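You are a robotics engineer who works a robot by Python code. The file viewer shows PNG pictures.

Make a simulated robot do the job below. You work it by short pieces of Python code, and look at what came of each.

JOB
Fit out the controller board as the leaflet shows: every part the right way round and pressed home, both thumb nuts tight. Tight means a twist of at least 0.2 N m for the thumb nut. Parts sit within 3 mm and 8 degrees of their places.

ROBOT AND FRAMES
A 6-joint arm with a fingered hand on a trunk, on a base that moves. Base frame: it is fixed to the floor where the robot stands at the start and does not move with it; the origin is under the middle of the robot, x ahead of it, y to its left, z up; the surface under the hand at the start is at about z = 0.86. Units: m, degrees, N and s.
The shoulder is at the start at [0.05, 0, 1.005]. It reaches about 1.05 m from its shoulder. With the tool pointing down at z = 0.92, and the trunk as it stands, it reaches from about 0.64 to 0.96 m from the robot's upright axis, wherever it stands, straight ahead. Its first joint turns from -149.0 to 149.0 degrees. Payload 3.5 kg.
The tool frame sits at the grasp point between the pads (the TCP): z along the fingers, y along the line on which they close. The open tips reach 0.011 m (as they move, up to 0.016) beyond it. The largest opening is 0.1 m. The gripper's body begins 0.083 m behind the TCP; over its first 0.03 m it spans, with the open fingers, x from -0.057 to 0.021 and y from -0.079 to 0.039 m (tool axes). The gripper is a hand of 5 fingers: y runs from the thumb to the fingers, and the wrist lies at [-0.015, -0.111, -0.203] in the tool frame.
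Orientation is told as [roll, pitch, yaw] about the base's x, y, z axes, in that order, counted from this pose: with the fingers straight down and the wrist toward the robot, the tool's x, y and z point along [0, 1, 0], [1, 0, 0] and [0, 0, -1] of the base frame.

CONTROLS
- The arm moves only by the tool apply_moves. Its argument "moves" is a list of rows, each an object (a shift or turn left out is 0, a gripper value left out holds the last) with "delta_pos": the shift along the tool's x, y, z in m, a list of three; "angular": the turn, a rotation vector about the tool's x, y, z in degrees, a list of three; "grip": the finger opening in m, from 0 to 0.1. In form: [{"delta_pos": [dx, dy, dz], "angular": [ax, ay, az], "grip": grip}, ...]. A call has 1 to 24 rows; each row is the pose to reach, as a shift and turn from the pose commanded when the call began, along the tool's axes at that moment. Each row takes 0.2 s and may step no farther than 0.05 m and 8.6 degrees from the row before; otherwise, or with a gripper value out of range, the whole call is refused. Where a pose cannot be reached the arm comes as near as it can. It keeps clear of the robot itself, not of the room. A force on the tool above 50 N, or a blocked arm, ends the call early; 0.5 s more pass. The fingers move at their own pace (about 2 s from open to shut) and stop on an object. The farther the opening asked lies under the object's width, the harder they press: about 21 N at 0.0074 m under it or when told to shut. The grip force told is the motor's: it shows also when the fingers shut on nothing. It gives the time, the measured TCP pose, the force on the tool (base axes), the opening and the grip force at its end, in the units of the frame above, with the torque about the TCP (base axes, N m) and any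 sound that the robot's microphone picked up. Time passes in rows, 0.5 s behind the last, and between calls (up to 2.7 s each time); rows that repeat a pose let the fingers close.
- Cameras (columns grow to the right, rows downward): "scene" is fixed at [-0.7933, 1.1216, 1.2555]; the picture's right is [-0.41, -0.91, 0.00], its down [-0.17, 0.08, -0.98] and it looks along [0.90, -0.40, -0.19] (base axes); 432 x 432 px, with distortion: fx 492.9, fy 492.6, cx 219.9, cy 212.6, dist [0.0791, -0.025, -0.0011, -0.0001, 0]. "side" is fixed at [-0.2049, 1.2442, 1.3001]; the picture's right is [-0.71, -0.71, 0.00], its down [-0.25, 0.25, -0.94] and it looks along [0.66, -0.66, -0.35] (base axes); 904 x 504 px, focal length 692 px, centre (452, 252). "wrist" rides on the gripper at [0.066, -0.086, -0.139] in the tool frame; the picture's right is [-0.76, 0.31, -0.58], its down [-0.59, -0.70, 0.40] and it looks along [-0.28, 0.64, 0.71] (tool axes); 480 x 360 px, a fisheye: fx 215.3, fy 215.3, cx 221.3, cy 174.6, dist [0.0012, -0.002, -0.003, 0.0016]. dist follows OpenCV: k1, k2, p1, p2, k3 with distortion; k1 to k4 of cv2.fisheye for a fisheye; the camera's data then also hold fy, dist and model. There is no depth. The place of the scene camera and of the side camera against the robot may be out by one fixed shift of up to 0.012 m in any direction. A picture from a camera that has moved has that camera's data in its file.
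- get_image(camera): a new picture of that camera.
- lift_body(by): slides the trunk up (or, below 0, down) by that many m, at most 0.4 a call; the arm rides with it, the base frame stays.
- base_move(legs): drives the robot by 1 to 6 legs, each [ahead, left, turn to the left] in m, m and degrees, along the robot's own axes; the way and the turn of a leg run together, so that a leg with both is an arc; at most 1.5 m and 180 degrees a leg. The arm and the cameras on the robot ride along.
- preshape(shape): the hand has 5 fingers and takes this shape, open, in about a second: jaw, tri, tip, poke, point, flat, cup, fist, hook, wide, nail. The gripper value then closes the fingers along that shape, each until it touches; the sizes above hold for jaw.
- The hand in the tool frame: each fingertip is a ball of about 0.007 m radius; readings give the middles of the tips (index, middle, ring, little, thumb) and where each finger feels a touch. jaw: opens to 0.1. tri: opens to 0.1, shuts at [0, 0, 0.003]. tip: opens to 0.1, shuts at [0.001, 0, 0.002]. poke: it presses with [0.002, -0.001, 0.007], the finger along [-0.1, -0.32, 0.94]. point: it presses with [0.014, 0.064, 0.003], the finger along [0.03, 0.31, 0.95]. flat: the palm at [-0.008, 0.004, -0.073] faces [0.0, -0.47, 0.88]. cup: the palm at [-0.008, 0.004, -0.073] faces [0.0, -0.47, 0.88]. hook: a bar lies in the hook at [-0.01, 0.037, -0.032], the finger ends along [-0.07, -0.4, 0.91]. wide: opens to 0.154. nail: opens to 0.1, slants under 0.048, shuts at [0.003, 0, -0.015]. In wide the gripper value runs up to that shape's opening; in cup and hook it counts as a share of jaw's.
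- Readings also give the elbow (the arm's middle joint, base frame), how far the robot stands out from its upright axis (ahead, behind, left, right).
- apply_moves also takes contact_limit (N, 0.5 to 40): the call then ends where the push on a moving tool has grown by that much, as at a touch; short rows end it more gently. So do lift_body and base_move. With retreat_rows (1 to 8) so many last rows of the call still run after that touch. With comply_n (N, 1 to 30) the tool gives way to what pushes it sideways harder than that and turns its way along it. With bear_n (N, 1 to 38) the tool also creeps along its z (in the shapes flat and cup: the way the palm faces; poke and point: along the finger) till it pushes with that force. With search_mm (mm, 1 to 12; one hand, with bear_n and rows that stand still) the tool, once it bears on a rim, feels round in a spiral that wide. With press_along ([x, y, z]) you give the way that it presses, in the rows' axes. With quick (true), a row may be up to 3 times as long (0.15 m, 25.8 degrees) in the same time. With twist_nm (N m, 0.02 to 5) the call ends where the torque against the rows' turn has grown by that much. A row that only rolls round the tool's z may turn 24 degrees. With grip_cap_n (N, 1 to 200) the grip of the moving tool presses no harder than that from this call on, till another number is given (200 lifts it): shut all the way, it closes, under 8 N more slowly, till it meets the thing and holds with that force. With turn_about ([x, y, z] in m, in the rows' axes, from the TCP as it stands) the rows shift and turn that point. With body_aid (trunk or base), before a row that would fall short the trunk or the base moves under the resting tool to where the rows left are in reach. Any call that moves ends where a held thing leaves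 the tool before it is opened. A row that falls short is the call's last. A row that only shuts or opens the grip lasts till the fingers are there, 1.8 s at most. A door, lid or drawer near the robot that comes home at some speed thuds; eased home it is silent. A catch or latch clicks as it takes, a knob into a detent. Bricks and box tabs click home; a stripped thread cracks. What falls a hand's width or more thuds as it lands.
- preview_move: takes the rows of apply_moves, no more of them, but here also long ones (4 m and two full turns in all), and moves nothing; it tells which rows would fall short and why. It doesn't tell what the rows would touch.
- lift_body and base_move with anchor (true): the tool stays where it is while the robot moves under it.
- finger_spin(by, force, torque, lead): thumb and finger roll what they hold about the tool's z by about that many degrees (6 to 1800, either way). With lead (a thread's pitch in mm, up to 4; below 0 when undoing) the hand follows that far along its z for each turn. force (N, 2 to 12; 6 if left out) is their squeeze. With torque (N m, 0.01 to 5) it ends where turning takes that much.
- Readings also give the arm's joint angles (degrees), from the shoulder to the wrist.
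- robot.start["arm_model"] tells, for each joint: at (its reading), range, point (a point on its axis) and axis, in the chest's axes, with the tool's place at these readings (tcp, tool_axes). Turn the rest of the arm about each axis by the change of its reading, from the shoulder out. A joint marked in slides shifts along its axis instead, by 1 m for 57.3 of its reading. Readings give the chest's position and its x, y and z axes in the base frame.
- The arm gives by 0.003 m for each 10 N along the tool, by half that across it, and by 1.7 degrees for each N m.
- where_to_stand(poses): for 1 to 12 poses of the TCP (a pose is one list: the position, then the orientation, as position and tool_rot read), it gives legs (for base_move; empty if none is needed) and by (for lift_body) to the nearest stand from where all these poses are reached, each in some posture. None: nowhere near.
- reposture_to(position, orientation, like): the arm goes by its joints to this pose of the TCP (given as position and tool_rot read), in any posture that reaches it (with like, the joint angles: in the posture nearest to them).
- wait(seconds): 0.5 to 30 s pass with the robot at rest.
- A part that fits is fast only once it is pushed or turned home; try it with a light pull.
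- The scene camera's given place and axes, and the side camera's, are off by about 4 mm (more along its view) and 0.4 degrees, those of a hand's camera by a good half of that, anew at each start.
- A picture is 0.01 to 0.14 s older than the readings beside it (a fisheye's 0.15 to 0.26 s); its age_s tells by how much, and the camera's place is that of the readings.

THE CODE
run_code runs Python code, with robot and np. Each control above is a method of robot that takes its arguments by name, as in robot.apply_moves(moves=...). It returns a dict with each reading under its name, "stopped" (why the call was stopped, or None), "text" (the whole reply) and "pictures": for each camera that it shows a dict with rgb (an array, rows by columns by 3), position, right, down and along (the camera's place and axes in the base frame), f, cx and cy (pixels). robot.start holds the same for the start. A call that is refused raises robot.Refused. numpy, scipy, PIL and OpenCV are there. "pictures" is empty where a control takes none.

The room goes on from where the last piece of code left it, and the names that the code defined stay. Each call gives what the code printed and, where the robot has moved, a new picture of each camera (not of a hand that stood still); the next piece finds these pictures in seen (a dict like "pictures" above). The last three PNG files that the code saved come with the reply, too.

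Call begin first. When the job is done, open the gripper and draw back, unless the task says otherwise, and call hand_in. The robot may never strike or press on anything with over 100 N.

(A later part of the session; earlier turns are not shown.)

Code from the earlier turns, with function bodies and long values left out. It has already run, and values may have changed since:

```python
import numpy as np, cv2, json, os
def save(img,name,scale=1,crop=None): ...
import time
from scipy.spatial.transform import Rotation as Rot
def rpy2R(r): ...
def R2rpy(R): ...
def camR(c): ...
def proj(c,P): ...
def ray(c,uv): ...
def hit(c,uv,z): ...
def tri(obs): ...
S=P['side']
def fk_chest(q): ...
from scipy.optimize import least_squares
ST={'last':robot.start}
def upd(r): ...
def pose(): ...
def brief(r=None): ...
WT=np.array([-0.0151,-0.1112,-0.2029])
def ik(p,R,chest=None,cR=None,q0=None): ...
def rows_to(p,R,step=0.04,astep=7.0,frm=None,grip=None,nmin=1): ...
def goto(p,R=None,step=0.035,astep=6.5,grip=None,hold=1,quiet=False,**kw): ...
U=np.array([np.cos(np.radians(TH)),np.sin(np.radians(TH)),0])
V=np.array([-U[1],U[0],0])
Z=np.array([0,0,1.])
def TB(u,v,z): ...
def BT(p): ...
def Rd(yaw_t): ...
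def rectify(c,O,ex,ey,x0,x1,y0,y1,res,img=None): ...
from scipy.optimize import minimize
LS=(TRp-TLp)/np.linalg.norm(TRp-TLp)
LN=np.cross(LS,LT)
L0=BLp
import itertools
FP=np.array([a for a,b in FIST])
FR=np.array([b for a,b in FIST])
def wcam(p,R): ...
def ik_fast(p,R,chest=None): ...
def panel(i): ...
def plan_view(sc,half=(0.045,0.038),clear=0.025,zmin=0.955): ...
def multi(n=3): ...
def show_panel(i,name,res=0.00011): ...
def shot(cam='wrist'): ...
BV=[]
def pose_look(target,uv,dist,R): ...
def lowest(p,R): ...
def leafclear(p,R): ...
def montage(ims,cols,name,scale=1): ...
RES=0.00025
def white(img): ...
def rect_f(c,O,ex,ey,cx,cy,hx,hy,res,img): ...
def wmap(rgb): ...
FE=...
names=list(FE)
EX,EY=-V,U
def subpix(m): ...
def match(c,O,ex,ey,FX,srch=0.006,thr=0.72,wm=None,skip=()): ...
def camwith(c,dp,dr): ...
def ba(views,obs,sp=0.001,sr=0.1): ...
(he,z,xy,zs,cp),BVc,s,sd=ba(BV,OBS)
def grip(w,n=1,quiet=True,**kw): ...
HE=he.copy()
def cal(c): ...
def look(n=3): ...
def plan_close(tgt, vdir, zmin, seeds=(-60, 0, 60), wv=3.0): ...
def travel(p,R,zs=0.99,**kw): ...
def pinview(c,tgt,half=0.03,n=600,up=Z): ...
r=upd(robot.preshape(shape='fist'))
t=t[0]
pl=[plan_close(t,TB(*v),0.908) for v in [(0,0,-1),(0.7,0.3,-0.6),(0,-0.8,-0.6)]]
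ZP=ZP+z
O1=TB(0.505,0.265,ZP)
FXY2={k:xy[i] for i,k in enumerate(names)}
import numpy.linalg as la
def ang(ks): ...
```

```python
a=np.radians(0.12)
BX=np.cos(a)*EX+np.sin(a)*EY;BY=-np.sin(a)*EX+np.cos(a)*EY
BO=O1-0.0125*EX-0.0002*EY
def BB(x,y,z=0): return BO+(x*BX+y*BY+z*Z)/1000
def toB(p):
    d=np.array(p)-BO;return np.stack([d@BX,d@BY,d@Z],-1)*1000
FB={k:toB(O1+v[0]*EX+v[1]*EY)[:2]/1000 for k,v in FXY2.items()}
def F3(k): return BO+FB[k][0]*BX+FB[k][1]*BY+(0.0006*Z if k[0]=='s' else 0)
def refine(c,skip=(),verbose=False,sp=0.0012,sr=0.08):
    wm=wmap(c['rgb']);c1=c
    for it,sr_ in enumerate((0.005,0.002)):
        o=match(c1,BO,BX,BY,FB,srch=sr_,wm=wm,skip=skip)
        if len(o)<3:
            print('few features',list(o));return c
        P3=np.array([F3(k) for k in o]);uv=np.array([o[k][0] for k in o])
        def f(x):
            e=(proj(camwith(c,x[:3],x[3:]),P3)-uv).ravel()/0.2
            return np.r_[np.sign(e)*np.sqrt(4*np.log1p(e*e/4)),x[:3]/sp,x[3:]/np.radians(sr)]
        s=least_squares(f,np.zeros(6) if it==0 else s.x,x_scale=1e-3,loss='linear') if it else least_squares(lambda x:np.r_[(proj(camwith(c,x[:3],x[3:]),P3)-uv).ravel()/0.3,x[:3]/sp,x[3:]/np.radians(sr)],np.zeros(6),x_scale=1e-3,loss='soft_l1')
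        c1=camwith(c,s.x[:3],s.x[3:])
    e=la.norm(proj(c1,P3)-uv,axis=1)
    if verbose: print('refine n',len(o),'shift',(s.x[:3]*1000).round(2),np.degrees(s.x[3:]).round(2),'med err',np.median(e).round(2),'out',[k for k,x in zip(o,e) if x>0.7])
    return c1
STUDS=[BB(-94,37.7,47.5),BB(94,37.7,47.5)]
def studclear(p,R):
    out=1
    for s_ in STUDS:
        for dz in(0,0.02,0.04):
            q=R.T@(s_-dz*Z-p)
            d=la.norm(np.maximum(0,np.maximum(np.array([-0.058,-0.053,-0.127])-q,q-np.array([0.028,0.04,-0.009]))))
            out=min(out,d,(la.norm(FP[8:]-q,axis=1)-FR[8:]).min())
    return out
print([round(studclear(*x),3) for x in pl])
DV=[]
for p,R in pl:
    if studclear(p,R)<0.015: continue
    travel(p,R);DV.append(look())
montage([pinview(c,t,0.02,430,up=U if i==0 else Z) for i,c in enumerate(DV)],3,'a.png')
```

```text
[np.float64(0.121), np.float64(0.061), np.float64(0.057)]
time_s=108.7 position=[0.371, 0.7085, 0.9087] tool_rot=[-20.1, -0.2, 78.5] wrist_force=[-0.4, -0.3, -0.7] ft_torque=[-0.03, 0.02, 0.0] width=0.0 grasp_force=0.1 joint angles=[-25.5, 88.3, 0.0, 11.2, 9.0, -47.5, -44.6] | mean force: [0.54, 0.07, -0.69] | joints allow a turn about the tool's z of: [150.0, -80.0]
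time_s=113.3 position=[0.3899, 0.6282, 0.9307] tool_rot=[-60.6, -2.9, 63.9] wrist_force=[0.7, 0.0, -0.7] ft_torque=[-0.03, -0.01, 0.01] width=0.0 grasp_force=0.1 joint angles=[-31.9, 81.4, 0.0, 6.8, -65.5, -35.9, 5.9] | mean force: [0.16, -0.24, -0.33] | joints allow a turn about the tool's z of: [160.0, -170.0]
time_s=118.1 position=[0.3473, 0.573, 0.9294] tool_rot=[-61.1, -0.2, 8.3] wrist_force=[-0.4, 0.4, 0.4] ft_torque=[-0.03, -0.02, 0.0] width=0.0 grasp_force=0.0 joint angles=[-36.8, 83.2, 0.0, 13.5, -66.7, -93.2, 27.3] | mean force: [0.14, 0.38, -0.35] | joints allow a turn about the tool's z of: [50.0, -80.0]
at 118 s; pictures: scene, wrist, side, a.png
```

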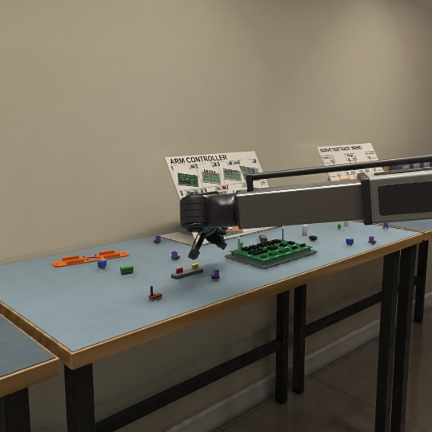

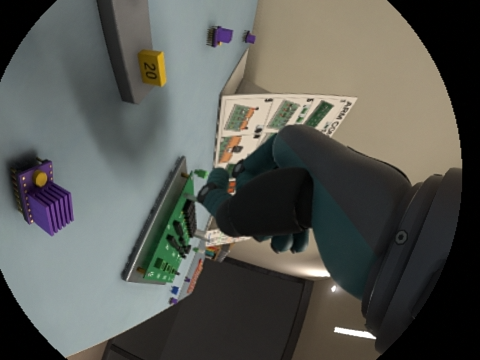

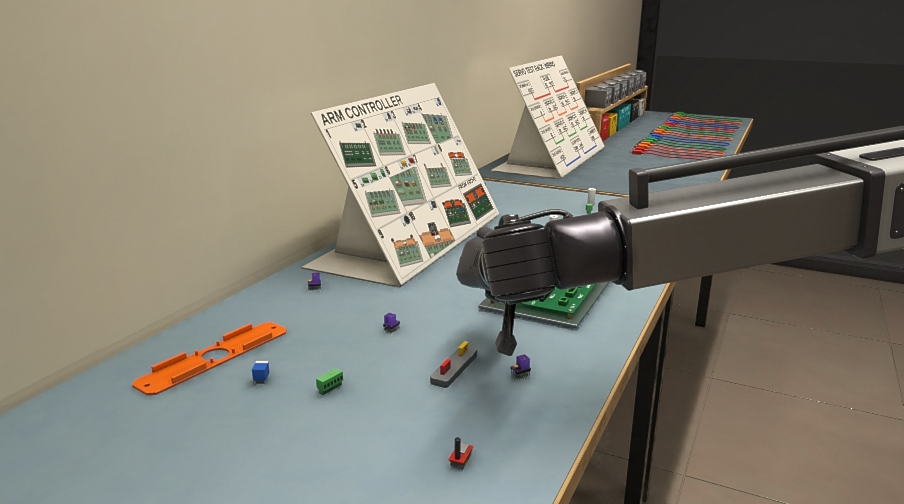

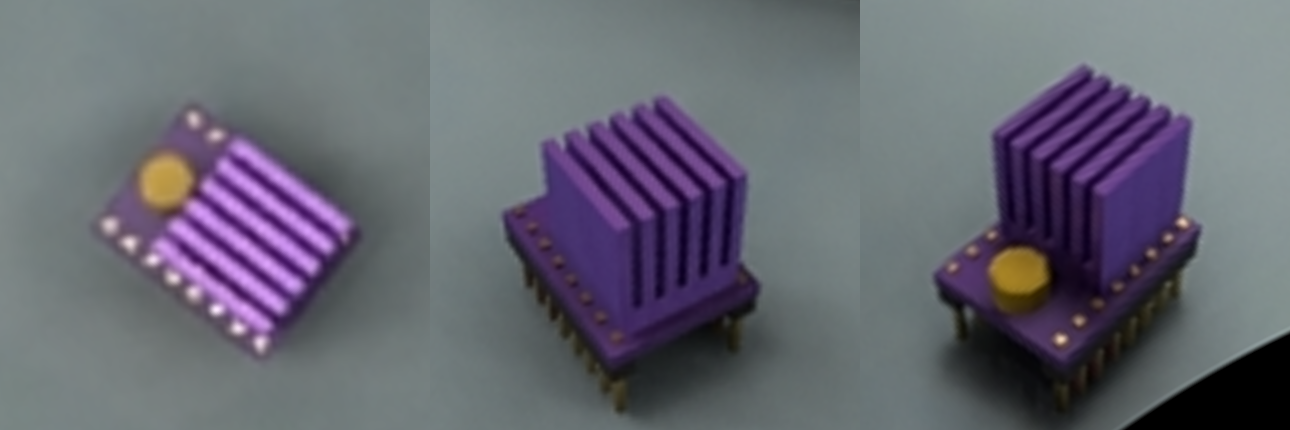

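```python
SV=[]
pls=[(BB(0,37,7),plan_close(BB(0,37,7),TB(0.55,0,-0.83),0.915)),(BB(-30,-15,7),plan_close(BB(-30,-15,7),TB(0.0,-0.55,-0.83),0.915)),(BB(60,-20,7),plan_close(BB(60,-20,7),TB(0.0,-0.55,-0.83),0.915)),(BB(-50,-45,7),plan_close(BB(-50,-45,7),TB(0.55,0,-0.83),0.915))]
print([round(studclear(*x[1]),3) for x in pls])
```

```text
plan [0.6529 0.1947 0.9352] [-61.   0.  50.] dist 0.069 [ 0.61 -0.07 -0.79] [[63. 87.]] [ -9.  83.   0.   8. -56. -30.  -8.]
plan [0.449  0.1767 0.9352] [-61.   0. -24.] dist 0.068 [-0.01 -0.6  -0.8 ] [[ 52. 112.]] [ -17.   83.    0.   10.  -64. -104.   32.]
plan [0.4442 0.0867 0.9352] [-61.   0. -24.] dist 0.068 [-0.01 -0.6  -0.8 ] [[ 52. 112.]] [ -9.  83.   0.   8. -66. -97.  29.]
plan [0.5789 0.2577 0.9352] [-61.   0.  55.] dist 0.068 [ 0.6  -0.05 -0.8 ] [[59. 95.]] [-15.  82.   0.   4. -58. -30.  -6.]
[np.float64(0.047), np.float64(0.026), np.float64(0.044), np.float64(0.032)]
at 118 s; pictures: none, as the robot has not moved
```

```python
for tg,(p,R) in pls:
    r=travel(p,R,quiet=True)
    if r['stopped']: break
    c=refine(look(4),verbose=True);SV.append(c)
montage([pinview(c,x[0],0.035,640) for x,c in zip(pls,SV)],2,'a.png')
```

```text
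refine n 3 shift [ 2.39 -1.09 -1.1 ] [-0.04  0.    0.06] med err 0.12 out []
refine n 11 shift [-1.14 -2.04 -0.59] [-0.06 -0.05  0.04] med err 0.1 out ['sTR']
refine n 3 shift [-0.4  -2.88 -0.18] [-0.01  0.01  0.02] med err 0.1 out []
refine n 10 shift [ 1.87 -1.7  -0.71] [ 0.04 -0.02  0.  ] med err 0.07 out []
at 137 s; pictures: scene, wrist, side, a.png
```

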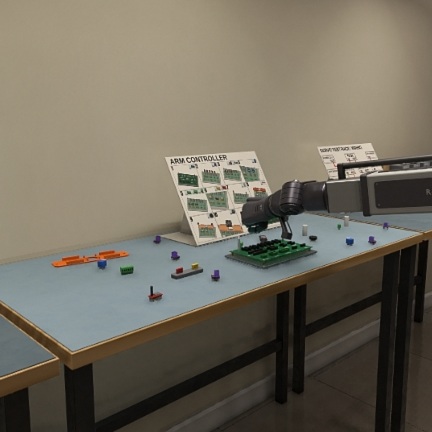

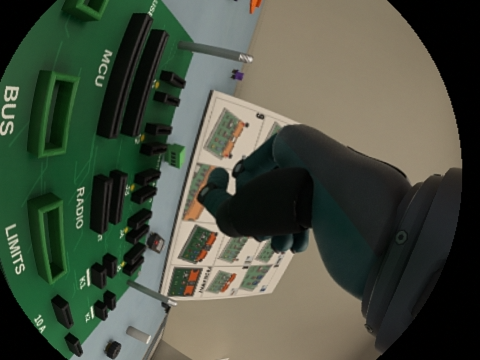

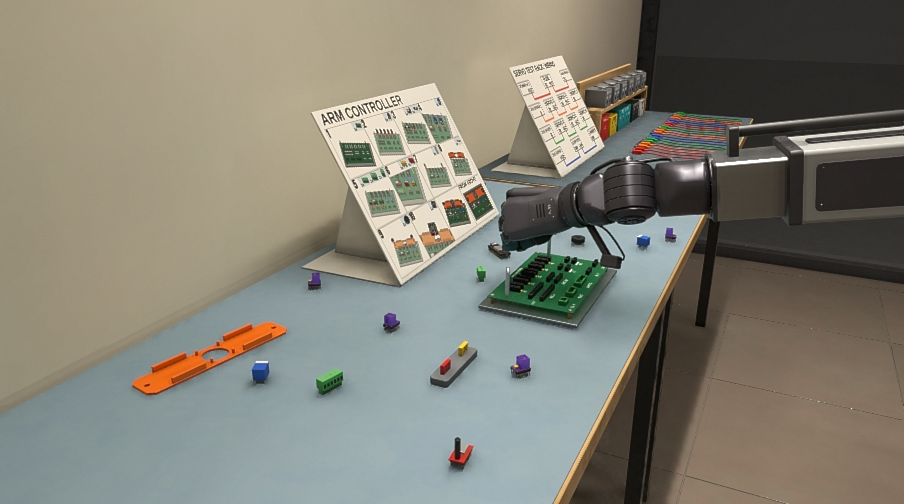

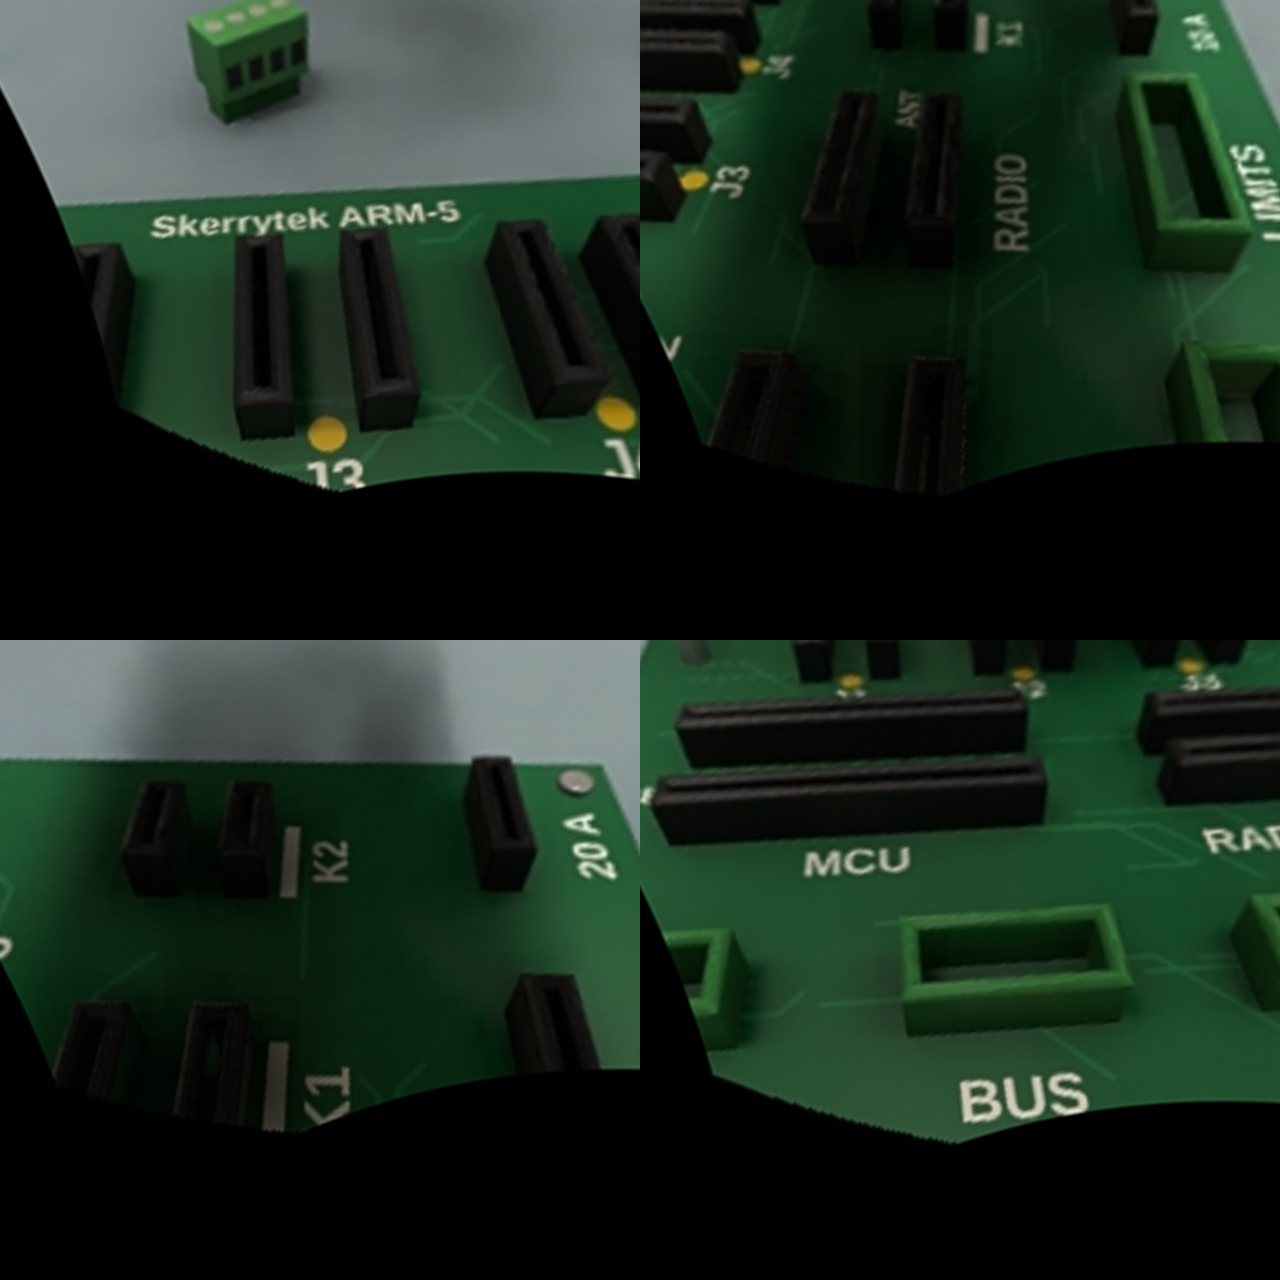

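```python
goto(pose()[0]+0.07*Z,quiet=True)
def shot(cam='wrist'):
    r=robot.get_image(camera=cam);c=dict(r['pictures'][cam])
    c['tp'],c['tR']=pose();c['rd']={k:v for k,v in ST['last'].items() if k not in('pictures','text')}
    c['raw']={k:np.array(c[k]) for k in('position','right','down','along')}
    return c
def rawc(c):
    d=dict(c);d.update(c.get('raw',{}));return d
sh_=[([2.39,-1.09,-1.1],[-0.04,0,0.06]),([-1.14,-2.04,-0.59],[-0.06,-0.05,0.04]),([-0.4,-2.88,-0.18],[-0.01,0.01,0.02]),([1.87,-1.7,-0.71],[0.04,-0.02,0])]
for c,(a_,b_) in zip(SV,sh_):
    c1=camwith(c,-np.array(a_)/1000,-np.radians(b_));M=camR(c1);c0=camwith(c1,-M@HE[:3],-M@HE[3:])
    c['raw']={k:np.array(c0[k]) for k in('position','right','down','along')}
for c,c0 in zip(BVc,BV): c['raw']={k:np.array(c0[k]) for k in('position','right','down','along')}
# better templates: mean over well-resolved views
def mk_templates(views):
    out={}
    for k in names:
        acc=[];ws=[]
        for c in views:
            o=c['obs']
            if k not in o: continue
            T=rect_f(c,BO,BX,BY,*FB[k],FE[k][2]/1000,FE[k][3]/1000,RES,wmap(c['rgb']))[0]
            acc.append(T/np.sqrt((T**2).mean()));ws.append(o[k][1]**8)
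        out[k]=np.average(acc,0,ws).astype(np.float32)
    return out
def wmap(rgb,ks=21):
    g=rgb[...,0].astype(np.float32)*0.6+rgb[...,2].astype(np.float32)*0.4
    bg=cv2.medianBlur(g.astype(np.uint8),ks).astype(np.float32)
    return np.clip(g-bg-4,0,None)
AV=BVc+SV
for c in AV: c['obs']=match(c,BO,BX,BY,FB,srch=0.002)
TPL=mk_templates(AV)
for c in AV: c['obs']=match(c,BO,BX,BY,FB,srch=0.002,thr=0.75)
print([len(c['obs']) for c in AV])
def ba2(views,sp=0.0008,sr=0.05):
    n=len(views);nf=len(names)
    def unp(x): return x[:6],x[6],x[7:7+2*nf].reshape(nf,2),x[7+2*nf],x[8+2*nf:].reshape(n,6)
    raws=[rawc(c) for c in views]
    def cams(x):
        he,z,xy,zs,cp=unp(x)
        return [camwith(c,camR(c)@he[:3]+d[:3],camR(c)@he[3:]+d[3:]) for c,d in zip(raws,cp)]
    def f(x):
        he,z,xy,zs,cp=unp(x);res=[]
        P3=BO+xy[:,:1]*BX+xy[:,1:]*BY+z*Z;P3[:4,2]+=zs
        for c in cams(x):
            o=c['obs'];idx=[names.index(k) for k in o]
            e=(proj(c,P3[idx])-np.array([o[k][0] for k in o])).ravel()/0.15
            res.append(np.sign(e)*np.sqrt(2*4*(np.sqrt(1+e*e/4)-1)))
        res.append((cp[:,:3]/sp).ravel());res.append((cp[:,3:]/np.radians(sr)).ravel())
        res.append(he[:3]/0.003);res.append(he[3:]/np.radians(0.4))
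        return np.concatenate(res)
    s=least_squares(f,np.r_[HE,0,np.array([FB[k] for k in names]).ravel(),0.0006,np.zeros(6*n)],x_scale=1e-3)
    return unp(s.x),cams(s.x),s,np.sqrt(np.diag(la.inv(s.jac.T@s.jac)))
(he,z,xy,zs,cp),AVc,s,sd=ba2(AV)
print('he',he[:3]*1000,np.degrees(he[3:]),'sd',sd[:3]*1000,np.degrees(sd[3:6]),'z',BO[2]+z,sd[6],zs)
print(np.c_[cp[:,:3]*1000,np.degrees(cp[:,3:])].round(2));print(np.sqrt(np.mean(s.fun**2)))
print((xy*1000).round(1).tolist())
```

```text
[19, 20, 19, 20, 18, 18, 18, 20, 20, 20, 19, 4, 10, 3, 11]
he [-3.2873  0.1357  1.3109] [-0.1289  0.2756 -0.0034] sd [0.4343 0.3365 0.5101] [0.0598 0.0336 0.0433] z 0.8807853382489796 0.0006006233156068684 0.0006685593886304238
[[ 0.23 -0.65 -1.1   0.    0.01  0.08]
 [ 1.29 -0.02 -0.72  0.01 -0.01 -0.02]
 [-0.    0.58  0.99 -0.    0.02  0.01]
 [ 0.08  0.54  0.34 -0.01 -0.01  0.01]
 [-0.4  -0.33 -0.63 -0.   -0.01 -0.07]
 [ 0.07  0.45  0.3  -0.02 -0.02 -0.02]
 [-0.52 -0.31  0.15 -0.03 -0.01 -0.  ]
 [-0.11  0.52  0.46  0.04  0.02 -0.  ]
 [ 0.08 -0.82  0.53 -0.01  0.01 -0.  ]
 [-0.08  1.05 -0.18 -0.    0.   -0.02]
 [-0.79 -0.17  0.77 -0.03 -0.02  0.03]
 [ 0.06  0.08 -0.69 -0.02 -0.    0.04]
 [-0.35 -0.1  -0.13 -0.02 -0.02 -0.01]
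 [-0.05  0.03  0.28  0.   -0.   -0.  ]
 [ 0.48 -0.87 -0.37  0.01  0.02 -0.02]]
0.592636913823697
[[-98.9, 58.5], [98.2, 58.5], [-98.6, -58.8], [98.7, -59.0], [-64.0, 23.1], [-32.2, 23.0], [-0.3, 23.0], [31.6, 23.0], [63.6, 23.1], [19.8, -3.8], [-61.9, -21.4], [-2.1, -21.1], [46.0, -18.9], [82.0, -19.1], [-81.8, -58.0], [-44.0, -57.9], [1.9, -58.2], [47.8, -58.1], [85.7, -58.2], [0.3, 59.1]]
at 138 s; pictures: scene, wrist, side
```

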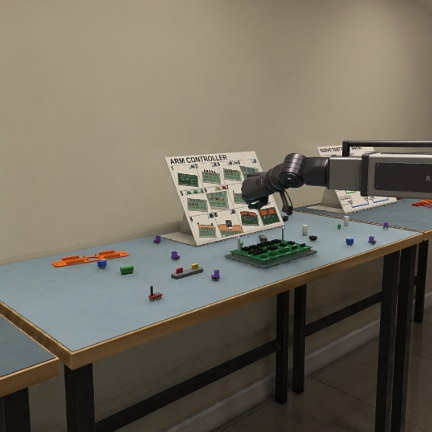

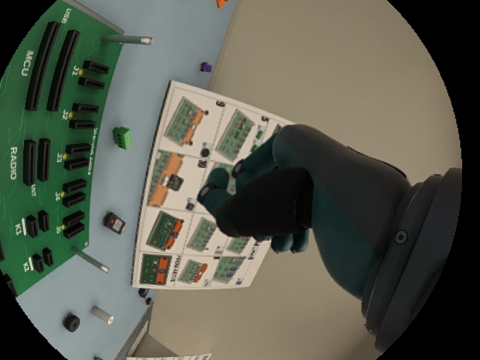

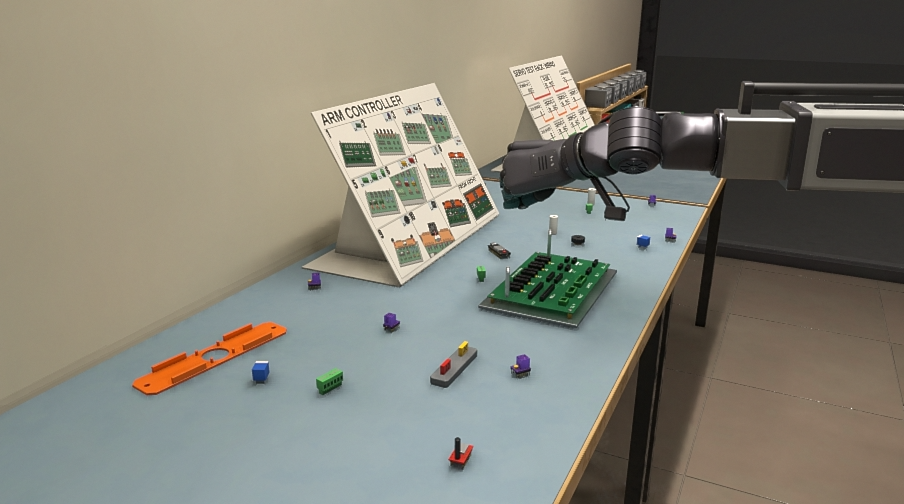

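```python
def ba2(views,sp=0.0007,sr=0.04):
    n=len(views);nf=len(names)
    def unp(x): return x[:6],x[6],x[7:7+2*nf].reshape(nf,2),x[7+2*nf],x[8+2*nf:].reshape(n,6)
    raws=[rawc(c) for c in views]
    def cams(x):
        he,z,xy,zs,cp=unp(x)
        return [camwith(c,camR(c)@he[:3]+d[:3],camR(c)@he[3:]+d[3:]) for c,d in zip(raws,cp)]
    def f(x):
        he,z,xy,zs,cp=unp(x);res=[]
        P3=BO+xy[:,:1]*BX+xy[:,1:]*BY+z*Z;P3[:4,2]+=zs
        for c in cams(x):
            o=c['obs'];idx=[names.index(k) for k in o]
            e=(proj(c,P3[idx])-np.array([o[k][0] for k in o])).ravel()/0.15
            res.append(np.sign(e)*np.sqrt(2*4*(np.sqrt(1+e*e/4)-1)))
        res.append((cp[:,:3]/sp).ravel());res.append((cp[:,3:]/np.radians(sr)).ravel())
        res.append(he[:3]/0.003);res.append(he[3:]/np.radians(0.4))
        res.append([((xy[1,0]-xy[0,0]+xy[3,0]-xy[2,0])/2-0.198)/0.0002])
        return np.concatenate(res)
    s=least_squares(f,np.r_[HE,0,np.array([FB[k] for k in names]).ravel(),0.0006,np.zeros(6*n)],x_scale=1e-3)
    return unp(s.x),cams(s.x),s,np.sqrt(np.diag(la.inv(s.jac.T@s.jac)))
(he,z,xy,zs,cp),AVc,s,sd=ba2(AV)
print('he',he[:3]*1000,np.degrees(he[3:]),'z',BO[2]+z,sd[6],zs)
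HE=he.copy()
ctr=xy[:4].mean(0);a=np.arctan2(xy[1,1]-xy[0,1]+xy[3,1]-xy[2,1],xy[1,0]-xy[0,0]+xy[3,0]-xy[2,0]);print(ctr,np.degrees(a))
P3=BO+xy[:,:1]*BX+xy[:,1:]*BY+z*Z
BO=BO+ctr[0]*BX+ctr[1]*BY+z*Z
BX,BY=np.cos(a)*BX+np.sin(a)*BY,-np.sin(a)*BX+np.cos(a)*BY
FB={k:toB(P3[i])[:2]/1000 for i,k in enumerate(names)}
print({k:(v*1000).round(1).tolist() for k,v in FB.items()})
AV=AVc;TPL=mk_templates(AV)
allv=AV+DV[:0]
cts=np.array([c['tR'].T@(c['position']-c['tp']) for c in AV]);print(cts.mean(0),cts.std(0))
CT=cts.mean(0);CRt=Rot.from_matrix([c['tR'].T@camR(c) for c in AV]).mean().as_matrix()
BYAW=np.degrees(np.arctan2(BY[1],BY[0]));print(BO,BYAW)
def gam(im,g=0.6): return (255*(im/255.)**g).astype(np.uint8)
def gridview(c,z,x0,x1,y0,y1,res=0.0002,g=0.6,step=10):
    im=gam(rectify(c,BB(0,0,z),BX,BY,x0/1000,x1/1000,y0/1000,y1/1000,res),g).copy()
    for x in np.arange(np.ceil(x0/step)*step,x1,step):
        px=int(round((x-x0)/1000/res));cv2.line(im,(px,0),(px,8),(255,255,0),1);cv2.putText(im,str(int(x)),(px-10,20),0,0.35,(255,255,0),1)
    for y in np.arange(np.ceil(y0/step)*step,y1,step):
        py=int(round((y1-y)/1000/res));cv2.line(im,(0,py),(8,py),(255,255,0),1);cv2.putText(im,str(int(y)),(10,py+4),0,0.35,(255,255,0),1)
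    return im
# stack of views at socket-top height
def stack(views,z,res=0.0002,x0=-110,x1=110,y0=-70,y1=70):
    ims=[rectify(c,BB(0,0,z),BX,BY,x0/1000,x1/1000,y0/1000,y1/1000,res).astype(float) for c in views]
    return np.median(ims,0).astype(np.uint8)
save(gam(stack([AV[i] for i in(0,2,3,4,7,8,9)],7.5)),'a.png')
save(gridview(AV[11],7.5,-40,60,15,70,0.0001),'b.png')
save(gridview(AV[14],7.5,-100,20,-60,20,0.0001),'c.png')
```

```text
he [-3.3158  0.0504  0.9287] [-0.1285  0.2774 -0.0035] z 0.8803646737616037 0.00043109713377605373 0.0006587764814886393
[-0.0003 -0.0002] -0.02324266891606465
{'sTL': [-99.1, 58.8], 'sTR': [98.7, 59.0], 'sBL': [-98.8, -58.8], 'sBR': [99.2, -59.0], 'J1': [-64.1, 23.3], 'J2': [-32.2, 23.3], 'J3': [-0.2, 23.3], 'J4': [31.9, 23.2], 'J5': [63.9, 23.4], 'ANT': [20.0, -3.6], 'MCU': [-61.9, -21.3], 'RADIO': [-2.0, -21.0], 'K1': [46.3, -18.8], 'K2': [82.4, -19.0], '12V': [-81.9, -58.1], 'BUS': [-44.0, -58.0], 'LIM': [2.0, -58.2], '10A': [48.1, -58.1], '20A': [86.2, -58.1], 'brand': [0.4, 59.6]}
[ 0.0683 -0.0861 -0.1362] [0.0007 0.0006 0.0005]
[0.3889 0.4249 0.8804] 18.79675733108393
at 138 s; pictures: a.png, b.png, c.png
```

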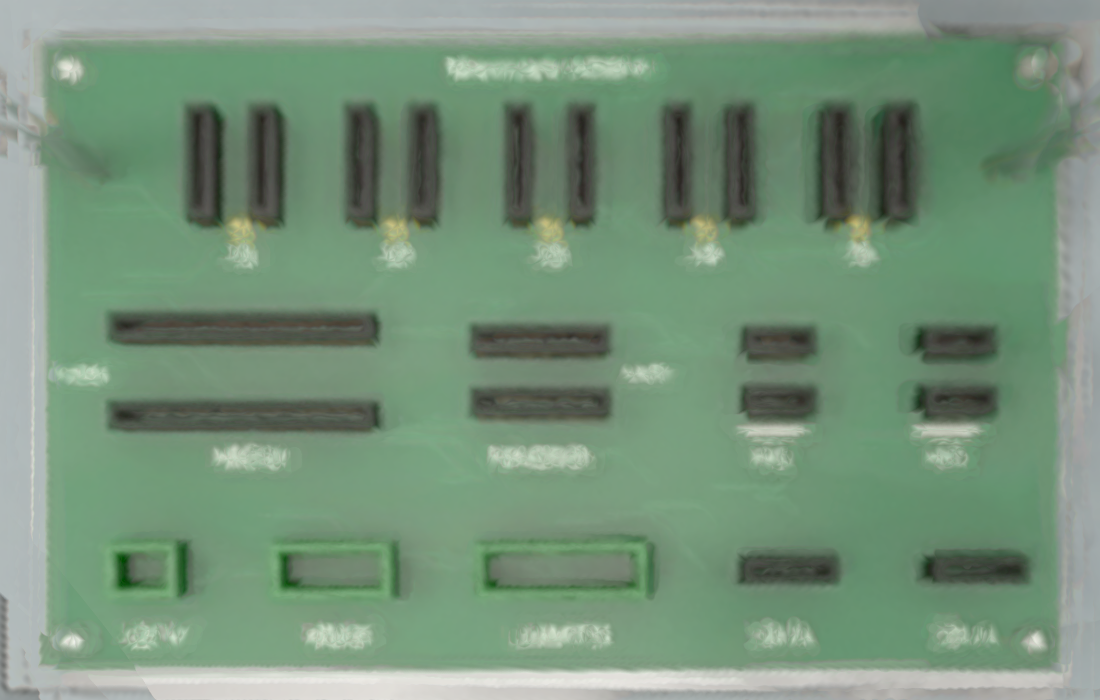

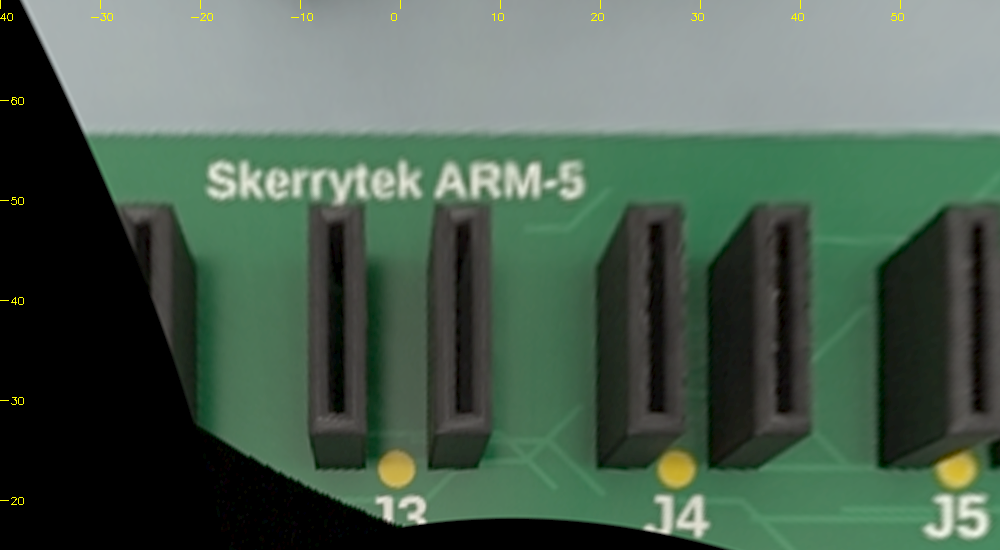

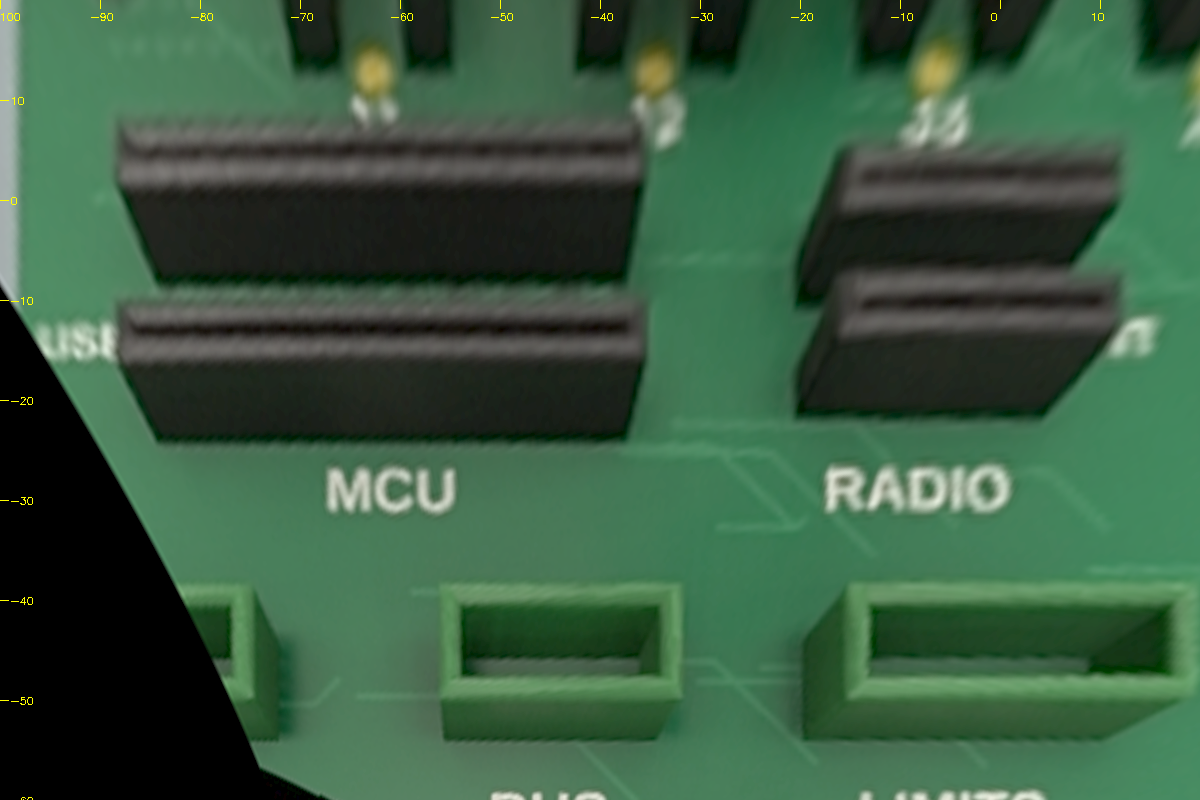

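```python
SOCK={'J1':(-64,38),'J2':(-32,38),'J3':(0,38),'J4':(32,38),'J5':(64,38),'MCU':(-62,-4),'RADIO':(-2,-4),'K1':(46,-4),'K2':(82,-4),'12V':(-82,-44),'BUS':(-44,-44),'LIM':(2,-44),'10A':(48,-44),'20A':(86,-44),'SL':(-93,38),'SR':(93,38)}
STUDS=[BB(-93,38,48),BB(93,38,48)]
he_old=np.r_[np.array([-1.4536,-0.4237,-1.0399])/1000,np.radians([-0.0889,0.232,-0.0149])]
for i,c in enumerate(DV):
    if 'raw' not in c:
        M=camR(c);c0=camwith(c,-M@he_old[:3],-M@he_old[3:]);c['raw']={k:np.array(c0[k]) for k in('position','right','down','along')}
def cal(c):
    c=rawc(c);M=camR(c);return camwith(c,M@HE[:3],M@HE[3:])
DV=[cal(c) for c in DV]
def box(x0,x1,y0,y1,z0,z1,m): return ('b',np.array([x0,y0,z0],float),np.array([x1,y1,z1],float),m)
def cyl(x,y,r,z0,z1,m): return ('c',np.array([x,y,z0],float),np.array([r,r,z1],float),m)
def cast(prims,o,d):
    # o (3,), d (N,3) in part mm frame ; returns class id (mat*8+face) or -1, depth
    N=len(d);tb=np.full(N,1e9,np.float32);cl=np.full(N,-1,np.int32)
    inv=(1/np.where(np.abs(d)<1e-9,1e-9,d)).astype(np.float32)
    ix,iy,iz=inv[:,0].copy(),inv[:,1].copy(),inv[:,2].copy()
    for kind,a,b,m in prims:
        if kind=='b':
            t1=np.float32(a[0]-o[0])*ix;t2=np.float32(b[0]-o[0])*ix;nx=np.minimum(t1,t2);fx=np.maximum(t1,t2)
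            t1=np.float32(a[1]-o[1])*iy;t2=np.float32(b[1]-o[1])*iy;ny=np.minimum(t1,t2);fy=np.maximum(t1,t2)
            t1=np.float32(a[2]-o[2])*iz;t2=np.float32(b[2]-o[2])*iz;nz=np.minimum(t1,t2);fz=np.maximum(t1,t2)
            tn=np.maximum(np.maximum(nx,ny),nz);tf=np.minimum(np.minimum(fx,fy),fz)
            h=np.nonzero((tn<tf)&(tn<tb)&(tn>0))[0]
            tb[h]=tn[h];cl[h]=m*8+np.where(tn[h]==nz[h],0,np.where(tn[h]==nx[h],1,2))
        else:
            ox,oy=o[0]-a[0],o[1]-a[1];A=d[:,0]**2+d[:,1]**2+1e-12;Bq=ox*d[:,0]+oy*d[:,1];Cq=ox*ox+oy*oy-b[0]**2
            D=Bq*Bq-A*Cq;ok=D>0;sq=np.sqrt(np.maximum(D,0));nr=(-Bq-sq)/A;fr=(-Bq+sq)/A
            t1=(a[2]-o[2])*iz;t2=(b[2]-o[2])*iz;nz=np.minimum(t1,t2);fz=np.maximum(t1,t2)
            tn=np.maximum(nr,nz);tf=np.minimum(fr,fz)
            h=np.nonzero(ok&(tn<tf)&(tn<tb)&(tn>0))[0]
            tb[h]=tn[h];cl[h]=m*8+np.where(tn[h]==nz[h],0,3)
    return cl,tb
def corners(prims):
    out=[]
    for kind,a,b,m in prims:
        if kind=='c': a,b=np.array([a[0]-b[0],a[1]-b[0],a[2]]),np.array([a[0]+b[0],a[1]+b[0],b[2]])
        out+=list(itertools.product(*zip(a,b)))
    return np.array(out)
class View:
    def __init__(s,c,prims,p,R,pad=6,ss=4,mask=None,blur=0.65):
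        s.c=c;uv=proj(c,p+corners(prims)@R.T/1000)
        x0,y0=np.maximum(np.floor(uv.min(0)-pad),0).astype(int);x1,y1=np.minimum(np.ceil(uv.max(0)+pad),[c['rgb'].shape[1],c['rgb'].shape[0]]).astype(int)
        s.roi=(x0,y0,x1,y1);s.w=x1-x0;s.h=y1-y0
        if s.w*s.h>5000: ss=min(ss,3)
        if s.w*s.h>12000: ss=2
        s.ss=ss;s.blur=blur
        rg=np.random.default_rng(0)
        X,Y=np.meshgrid(x0-0.5+(np.arange(s.w*ss)+0.5)/ss,y0-0.5+(np.arange(s.h*ss)+0.5)/ss)
        X=X+(rg.random(X.shape)-0.5)/ss;Y=Y+(rg.random(X.shape)-0.5)/ss
        s.d=ray(c,np.c_[X.ravel(),Y.ravel()]).astype(np.float32)
        s.I=c['rgb'][y0:y1,x0:x1].astype(np.float32).reshape(-1,3)
        gx,gy=np.meshgrid(np.linspace(-1,1,s.w),np.linspace(-1,1,s.h));gx=gx.ravel();gy=gy.ravel()
        s.bg=np.c_[np.ones_like(gx),gx,gy,gx*gx,gx*gy,gy*gy]
        X,Y=np.meshgrid(np.arange(x0,x1),np.arange(y0,y1))
        s.m=np.ones(s.w*s.h,np.float32)
        if c.get('model')=='fisheye': s.m*=(np.hypot(X-221.3,Y-174.6)<236).ravel()
        if mask is not None: s.m*=mask[y0:y1,x0:x1].ravel()
        s.wt=s.m.copy();s.occ=[]
    def design(s,prims,p,R):
        o=R.T@(np.array(s.c['position'])-p)*1000
        cl,tb=cast(prims,o,s.d@R.astype(np.float32))
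        cols=[];ids=np.unique(cl)
        cl=cl.reshape(s.h*s.ss,s.w*s.ss)
        for k in ids:
            a=cv2.resize((cl==k).astype(np.float32),(s.w,s.h),interpolation=cv2.INTER_AREA)
            a=cv2.GaussianBlur(a,(5,5),s.blur).ravel()
            cols.append(a[:,None]*s.bg if k<0 else a[:,None])
        return np.concatenate(cols,1)
    def resid(s,prims,p,R):
        A=s.design(prims,p,R);Aw=A*s.wt[:,None]
        s.co=la.solve(Aw.T@Aw+1e-2*np.eye(A.shape[1]),Aw.T@(s.I*s.wt[:,None]))
        s.pred=A@s.co;s.e=s.pred-s.I
        return (s.e*s.wt[:,None]).ravel()
    def reweight(s,k=18):
        s.wt=s.m/np.sqrt(1+(s.e**2).mean(1)/k**2)
    def show(s,prims,p,R,n=420):
        sc=n/max(s.w,s.h)
        a=cv2.resize(gam(s.I.reshape(s.h,s.w,3),0.75),None,fx=sc,fy=sc,interpolation=cv2.INTER_CUBIC)
        b=cv2.resize(gam(np.clip(s.pred*(0.35+0.65*s.m[:,None]),0,255).reshape(s.h,s.w,3),0.75),None,fx=sc,fy=sc,interpolation=cv2.INTER_CUBIC)
        X,Y=np.meshgrid(s.roi[0]-0.5+(np.arange(a.shape[1])+0.5)/sc,s.roi[1]-0.5+(np.arange(a.shape[0])+0.5)/sc)
        cl,tb=cast(prims,R.T@(np.array(s.c['position'])-p)*1000,ray(s.c,np.c_[X.ravel(),Y.ravel()])@R);cl=cl.reshape(X.shape)
        e=np.zeros(cl.shape,bool);e[1:]|=cl[1:]!=cl[:-1];e[:,1:]|=cl[:,1:]!=cl[:,:-1]
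        o=a.copy();o[e]=(0.35*o[e]+0.65*np.array([255,255,0])).astype(np.uint8)
        return [a,o,b]
def gn(fun,x0,steps,views,iters=8,prior=None):
    x=np.array(x0,float);steps=np.array(steps,float);lam=1e-3
    def F(x):
        r=fun(x)
        return r if prior is None else np.r_[r,prior(x)]
    for it in range(iters):
        if it>0:
            F(x);[v.reweight() for v in views]
        r=F(x);J=np.empty((len(r),len(x)))
        for j in range(len(x)):
            d=np.zeros(len(x));d[j]=steps[j];J[:,j]=(F(x+d)-F(x-d))/2
        H=J.T@J;g=J.T@r;dx=-la.solve(H+lam*np.diag(np.diag(H))+1e-6*np.eye(len(x)),g)
        best=(r@r,0)
        for al in(1,1.8,0.5):
            rr=F(x+al*dx*steps)
            if rr@rr<best[0]: best=(rr@rr,al)
        x=x+best[1]*dx*steps
        if it>2 and np.abs(best[1]*dx).max()<0.08: break
    r=F(x)
    return x,np.sqrt(np.mean(r**2)),np.sqrt(np.diag(la.inv(H+1e-6*np.eye(len(x)))))*steps*np.sqrt(np.mean(r**2))*4
def Rpart(a):  # part frame: a=0 -> as on the board (x right, y away), a in deg ccw
    return Rot.from_euler('z',a,degrees=True).as_matrix()@np.array([BX,BY,Z]).T
def m_driver(q=None,fine=False):
    zp,zh,hx,y0,y1,py,pr,pz=q if q is not None else QD
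    Pm=[box(-7.6,7.6,-10.15,10.15,zp-1.6,zp,0),box(-hx,hx,y0,y1,zp,zh,1),cyl(0,py,pr,zp,zp+pz,2)]
    for sx in(-1,1):
        Pm.append(box(sx*6.35-1.25,sx*6.35+1.25,-10.15,10.15,zp-4.1,zp-1.6,3))
        if fine:
            for k in range(8):
                yy=(k-3.5)*2.54;Pm.append(box(sx*6.35-.32,sx*6.35+.32,yy-.32,yy+.32,0,zp-4.1,4));Pm.append(box(sx*6.35-.45,sx*6.35+.45,yy-.45,yy+.45,zp,zp+0.3,5))
        else: Pm.append(box(sx*6.35-.32,sx*6.35+.32,-9.2,9.2,0,zp-4.1,4))
    return Pm
QD=[10,23,5.5,-3.5,9,-7,2.5,2.5]
pc=tri([(DV[0],proj(DV[0],t)[0]),(DV[1],proj(DV[1],t)[0])])[0]
ZT=0.860
p0=np.array([t[0],t[1],ZT]);a0=-125
vs=[View(c,m_driver(fine=True),p0,Rpart(a0),pad=10) for c in DV]
ims=[]
for v in vs: v.resid(m_driver(fine=True),p0,Rpart(a0));ims+=v.show(m_driver(fine=True),p0,Rpart(a0))
montage(ims,3,'a.png')
```

```text
at 138 s; pictures: a.png
```

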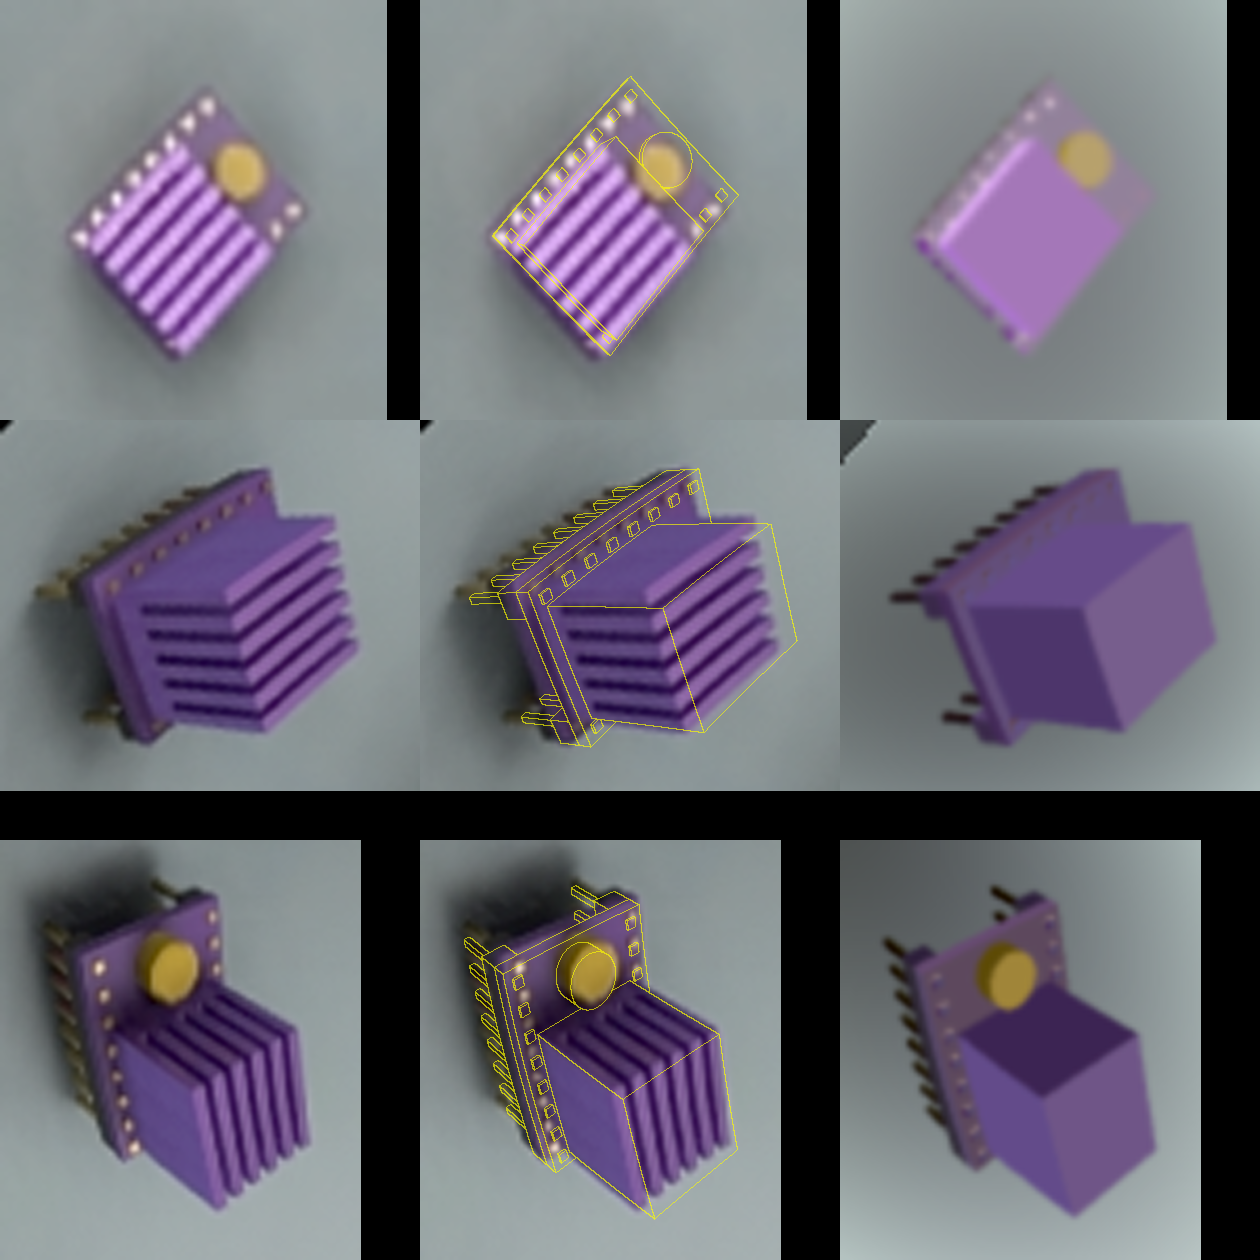

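```python
def m_driver(q=None,fine=True):
    zp,zh,hx,y0,y1,py,pr,pz=q if q is not None else QD
    Pm=[box(-7.6,7.6,-10.15,10.15,zp-1.6,zp,0),box(-hx,hx,y0,y1,zp,zp+2.5,1),cyl(0,py,pr,zp,zp+pz,2)]
    fw=2*hx/9.0;pit=(2*hx-fw)/5
    for k in range(6): Pm.append(box(-hx+k*pit,-hx+k*pit+fw,y0,y1,zp,zh,1))
    Pm.append(box(-hx+0.2,hx-0.2,y0+0.3,y1-0.3,zp,zh-0.5,6))
    for sx in(-1,1):
        Pm.append(box(sx*6.35-1.25,sx*6.35+1.25,-10.15,10.15,zp-4.1,zp-1.6,3))
        for k in range(8):
            yy=(k-3.5)*2.54;Pm.append(box(sx*6.35-.32,sx*6.35+.32,yy-.32,yy+.32,0,zp-4.1,4));Pm.append(box(sx*6.35-.45,sx*6.35+.45,yy-.45,yy+.45,zp,zp+0.3,5))
    return Pm
def fit_shape(mf,q0,cams,p0,a0,freez=True,iters=10,qstep=0.2,pad=9,name='a.png',cs=0.7):
    vs=[View(c,mf(q0),p0,Rpart(a0),pad=pad,ss=3) for c in cams];n=len(vs);nq=len(q0)
    def unp(x): return x[4:4+nq],p0+x[:3]/1000*np.array([1,1,1 if freez else 0]),Rpart(a0+x[3]),x[4+nq:].reshape(n,3)/1000
    def fun(x):
        q,p,R,d=unp(x);Pm=mf(q)
        return np.concatenate([v.resid(Pm,p-dd,R) for v,dd in zip(vs,d)])
    x0=np.r_[0,0,0,0,q0,np.zeros(3*n)]
    def prior(x): return np.r_[x[4+nq:]/cs*40,(x[4:4+nq]-np.array(q0))*8,x[2]*5]
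    x,rms,sd=gn(fun,x0,np.r_[0.3,0.3,0.3,1,[qstep]*nq,[0.3]*(3*n)],vs,iters,prior)
    q,p,R,d=unp(x);ims=[]
    for v,dd in zip(vs,d): ims+=v.show(mf(q),p-dd,R)
    montage(ims,3,name)
    print('q',q.round(2),'p',p,BT(p),'a',round(a0+x[3],1),'rms',round(rms,2),'cam',(d*1000).round(2).tolist())
    return q,p,a0+x[3]
t0=time.time()
q,p,a=fit_shape(m_driver,[10,22,5.5,-3.5,9,-7,2.5,2.5],DV,p0,-127);print(time.time()-t0)
```

```text
q [10.46 23.45  6.08 -3.11  8.89 -6.9   2.54  3.17] p [0.2602 0.6564 0.8592] [0.4569 0.5384 0.8592] a -127.9 rms 7.76 cam [[0.12, 0.88, 0.06], [0.64, 0.58, 0.16], [-0.49, -1.33, 0.02]]
21.85365915298462
at 138 s; pictures: a.png
```

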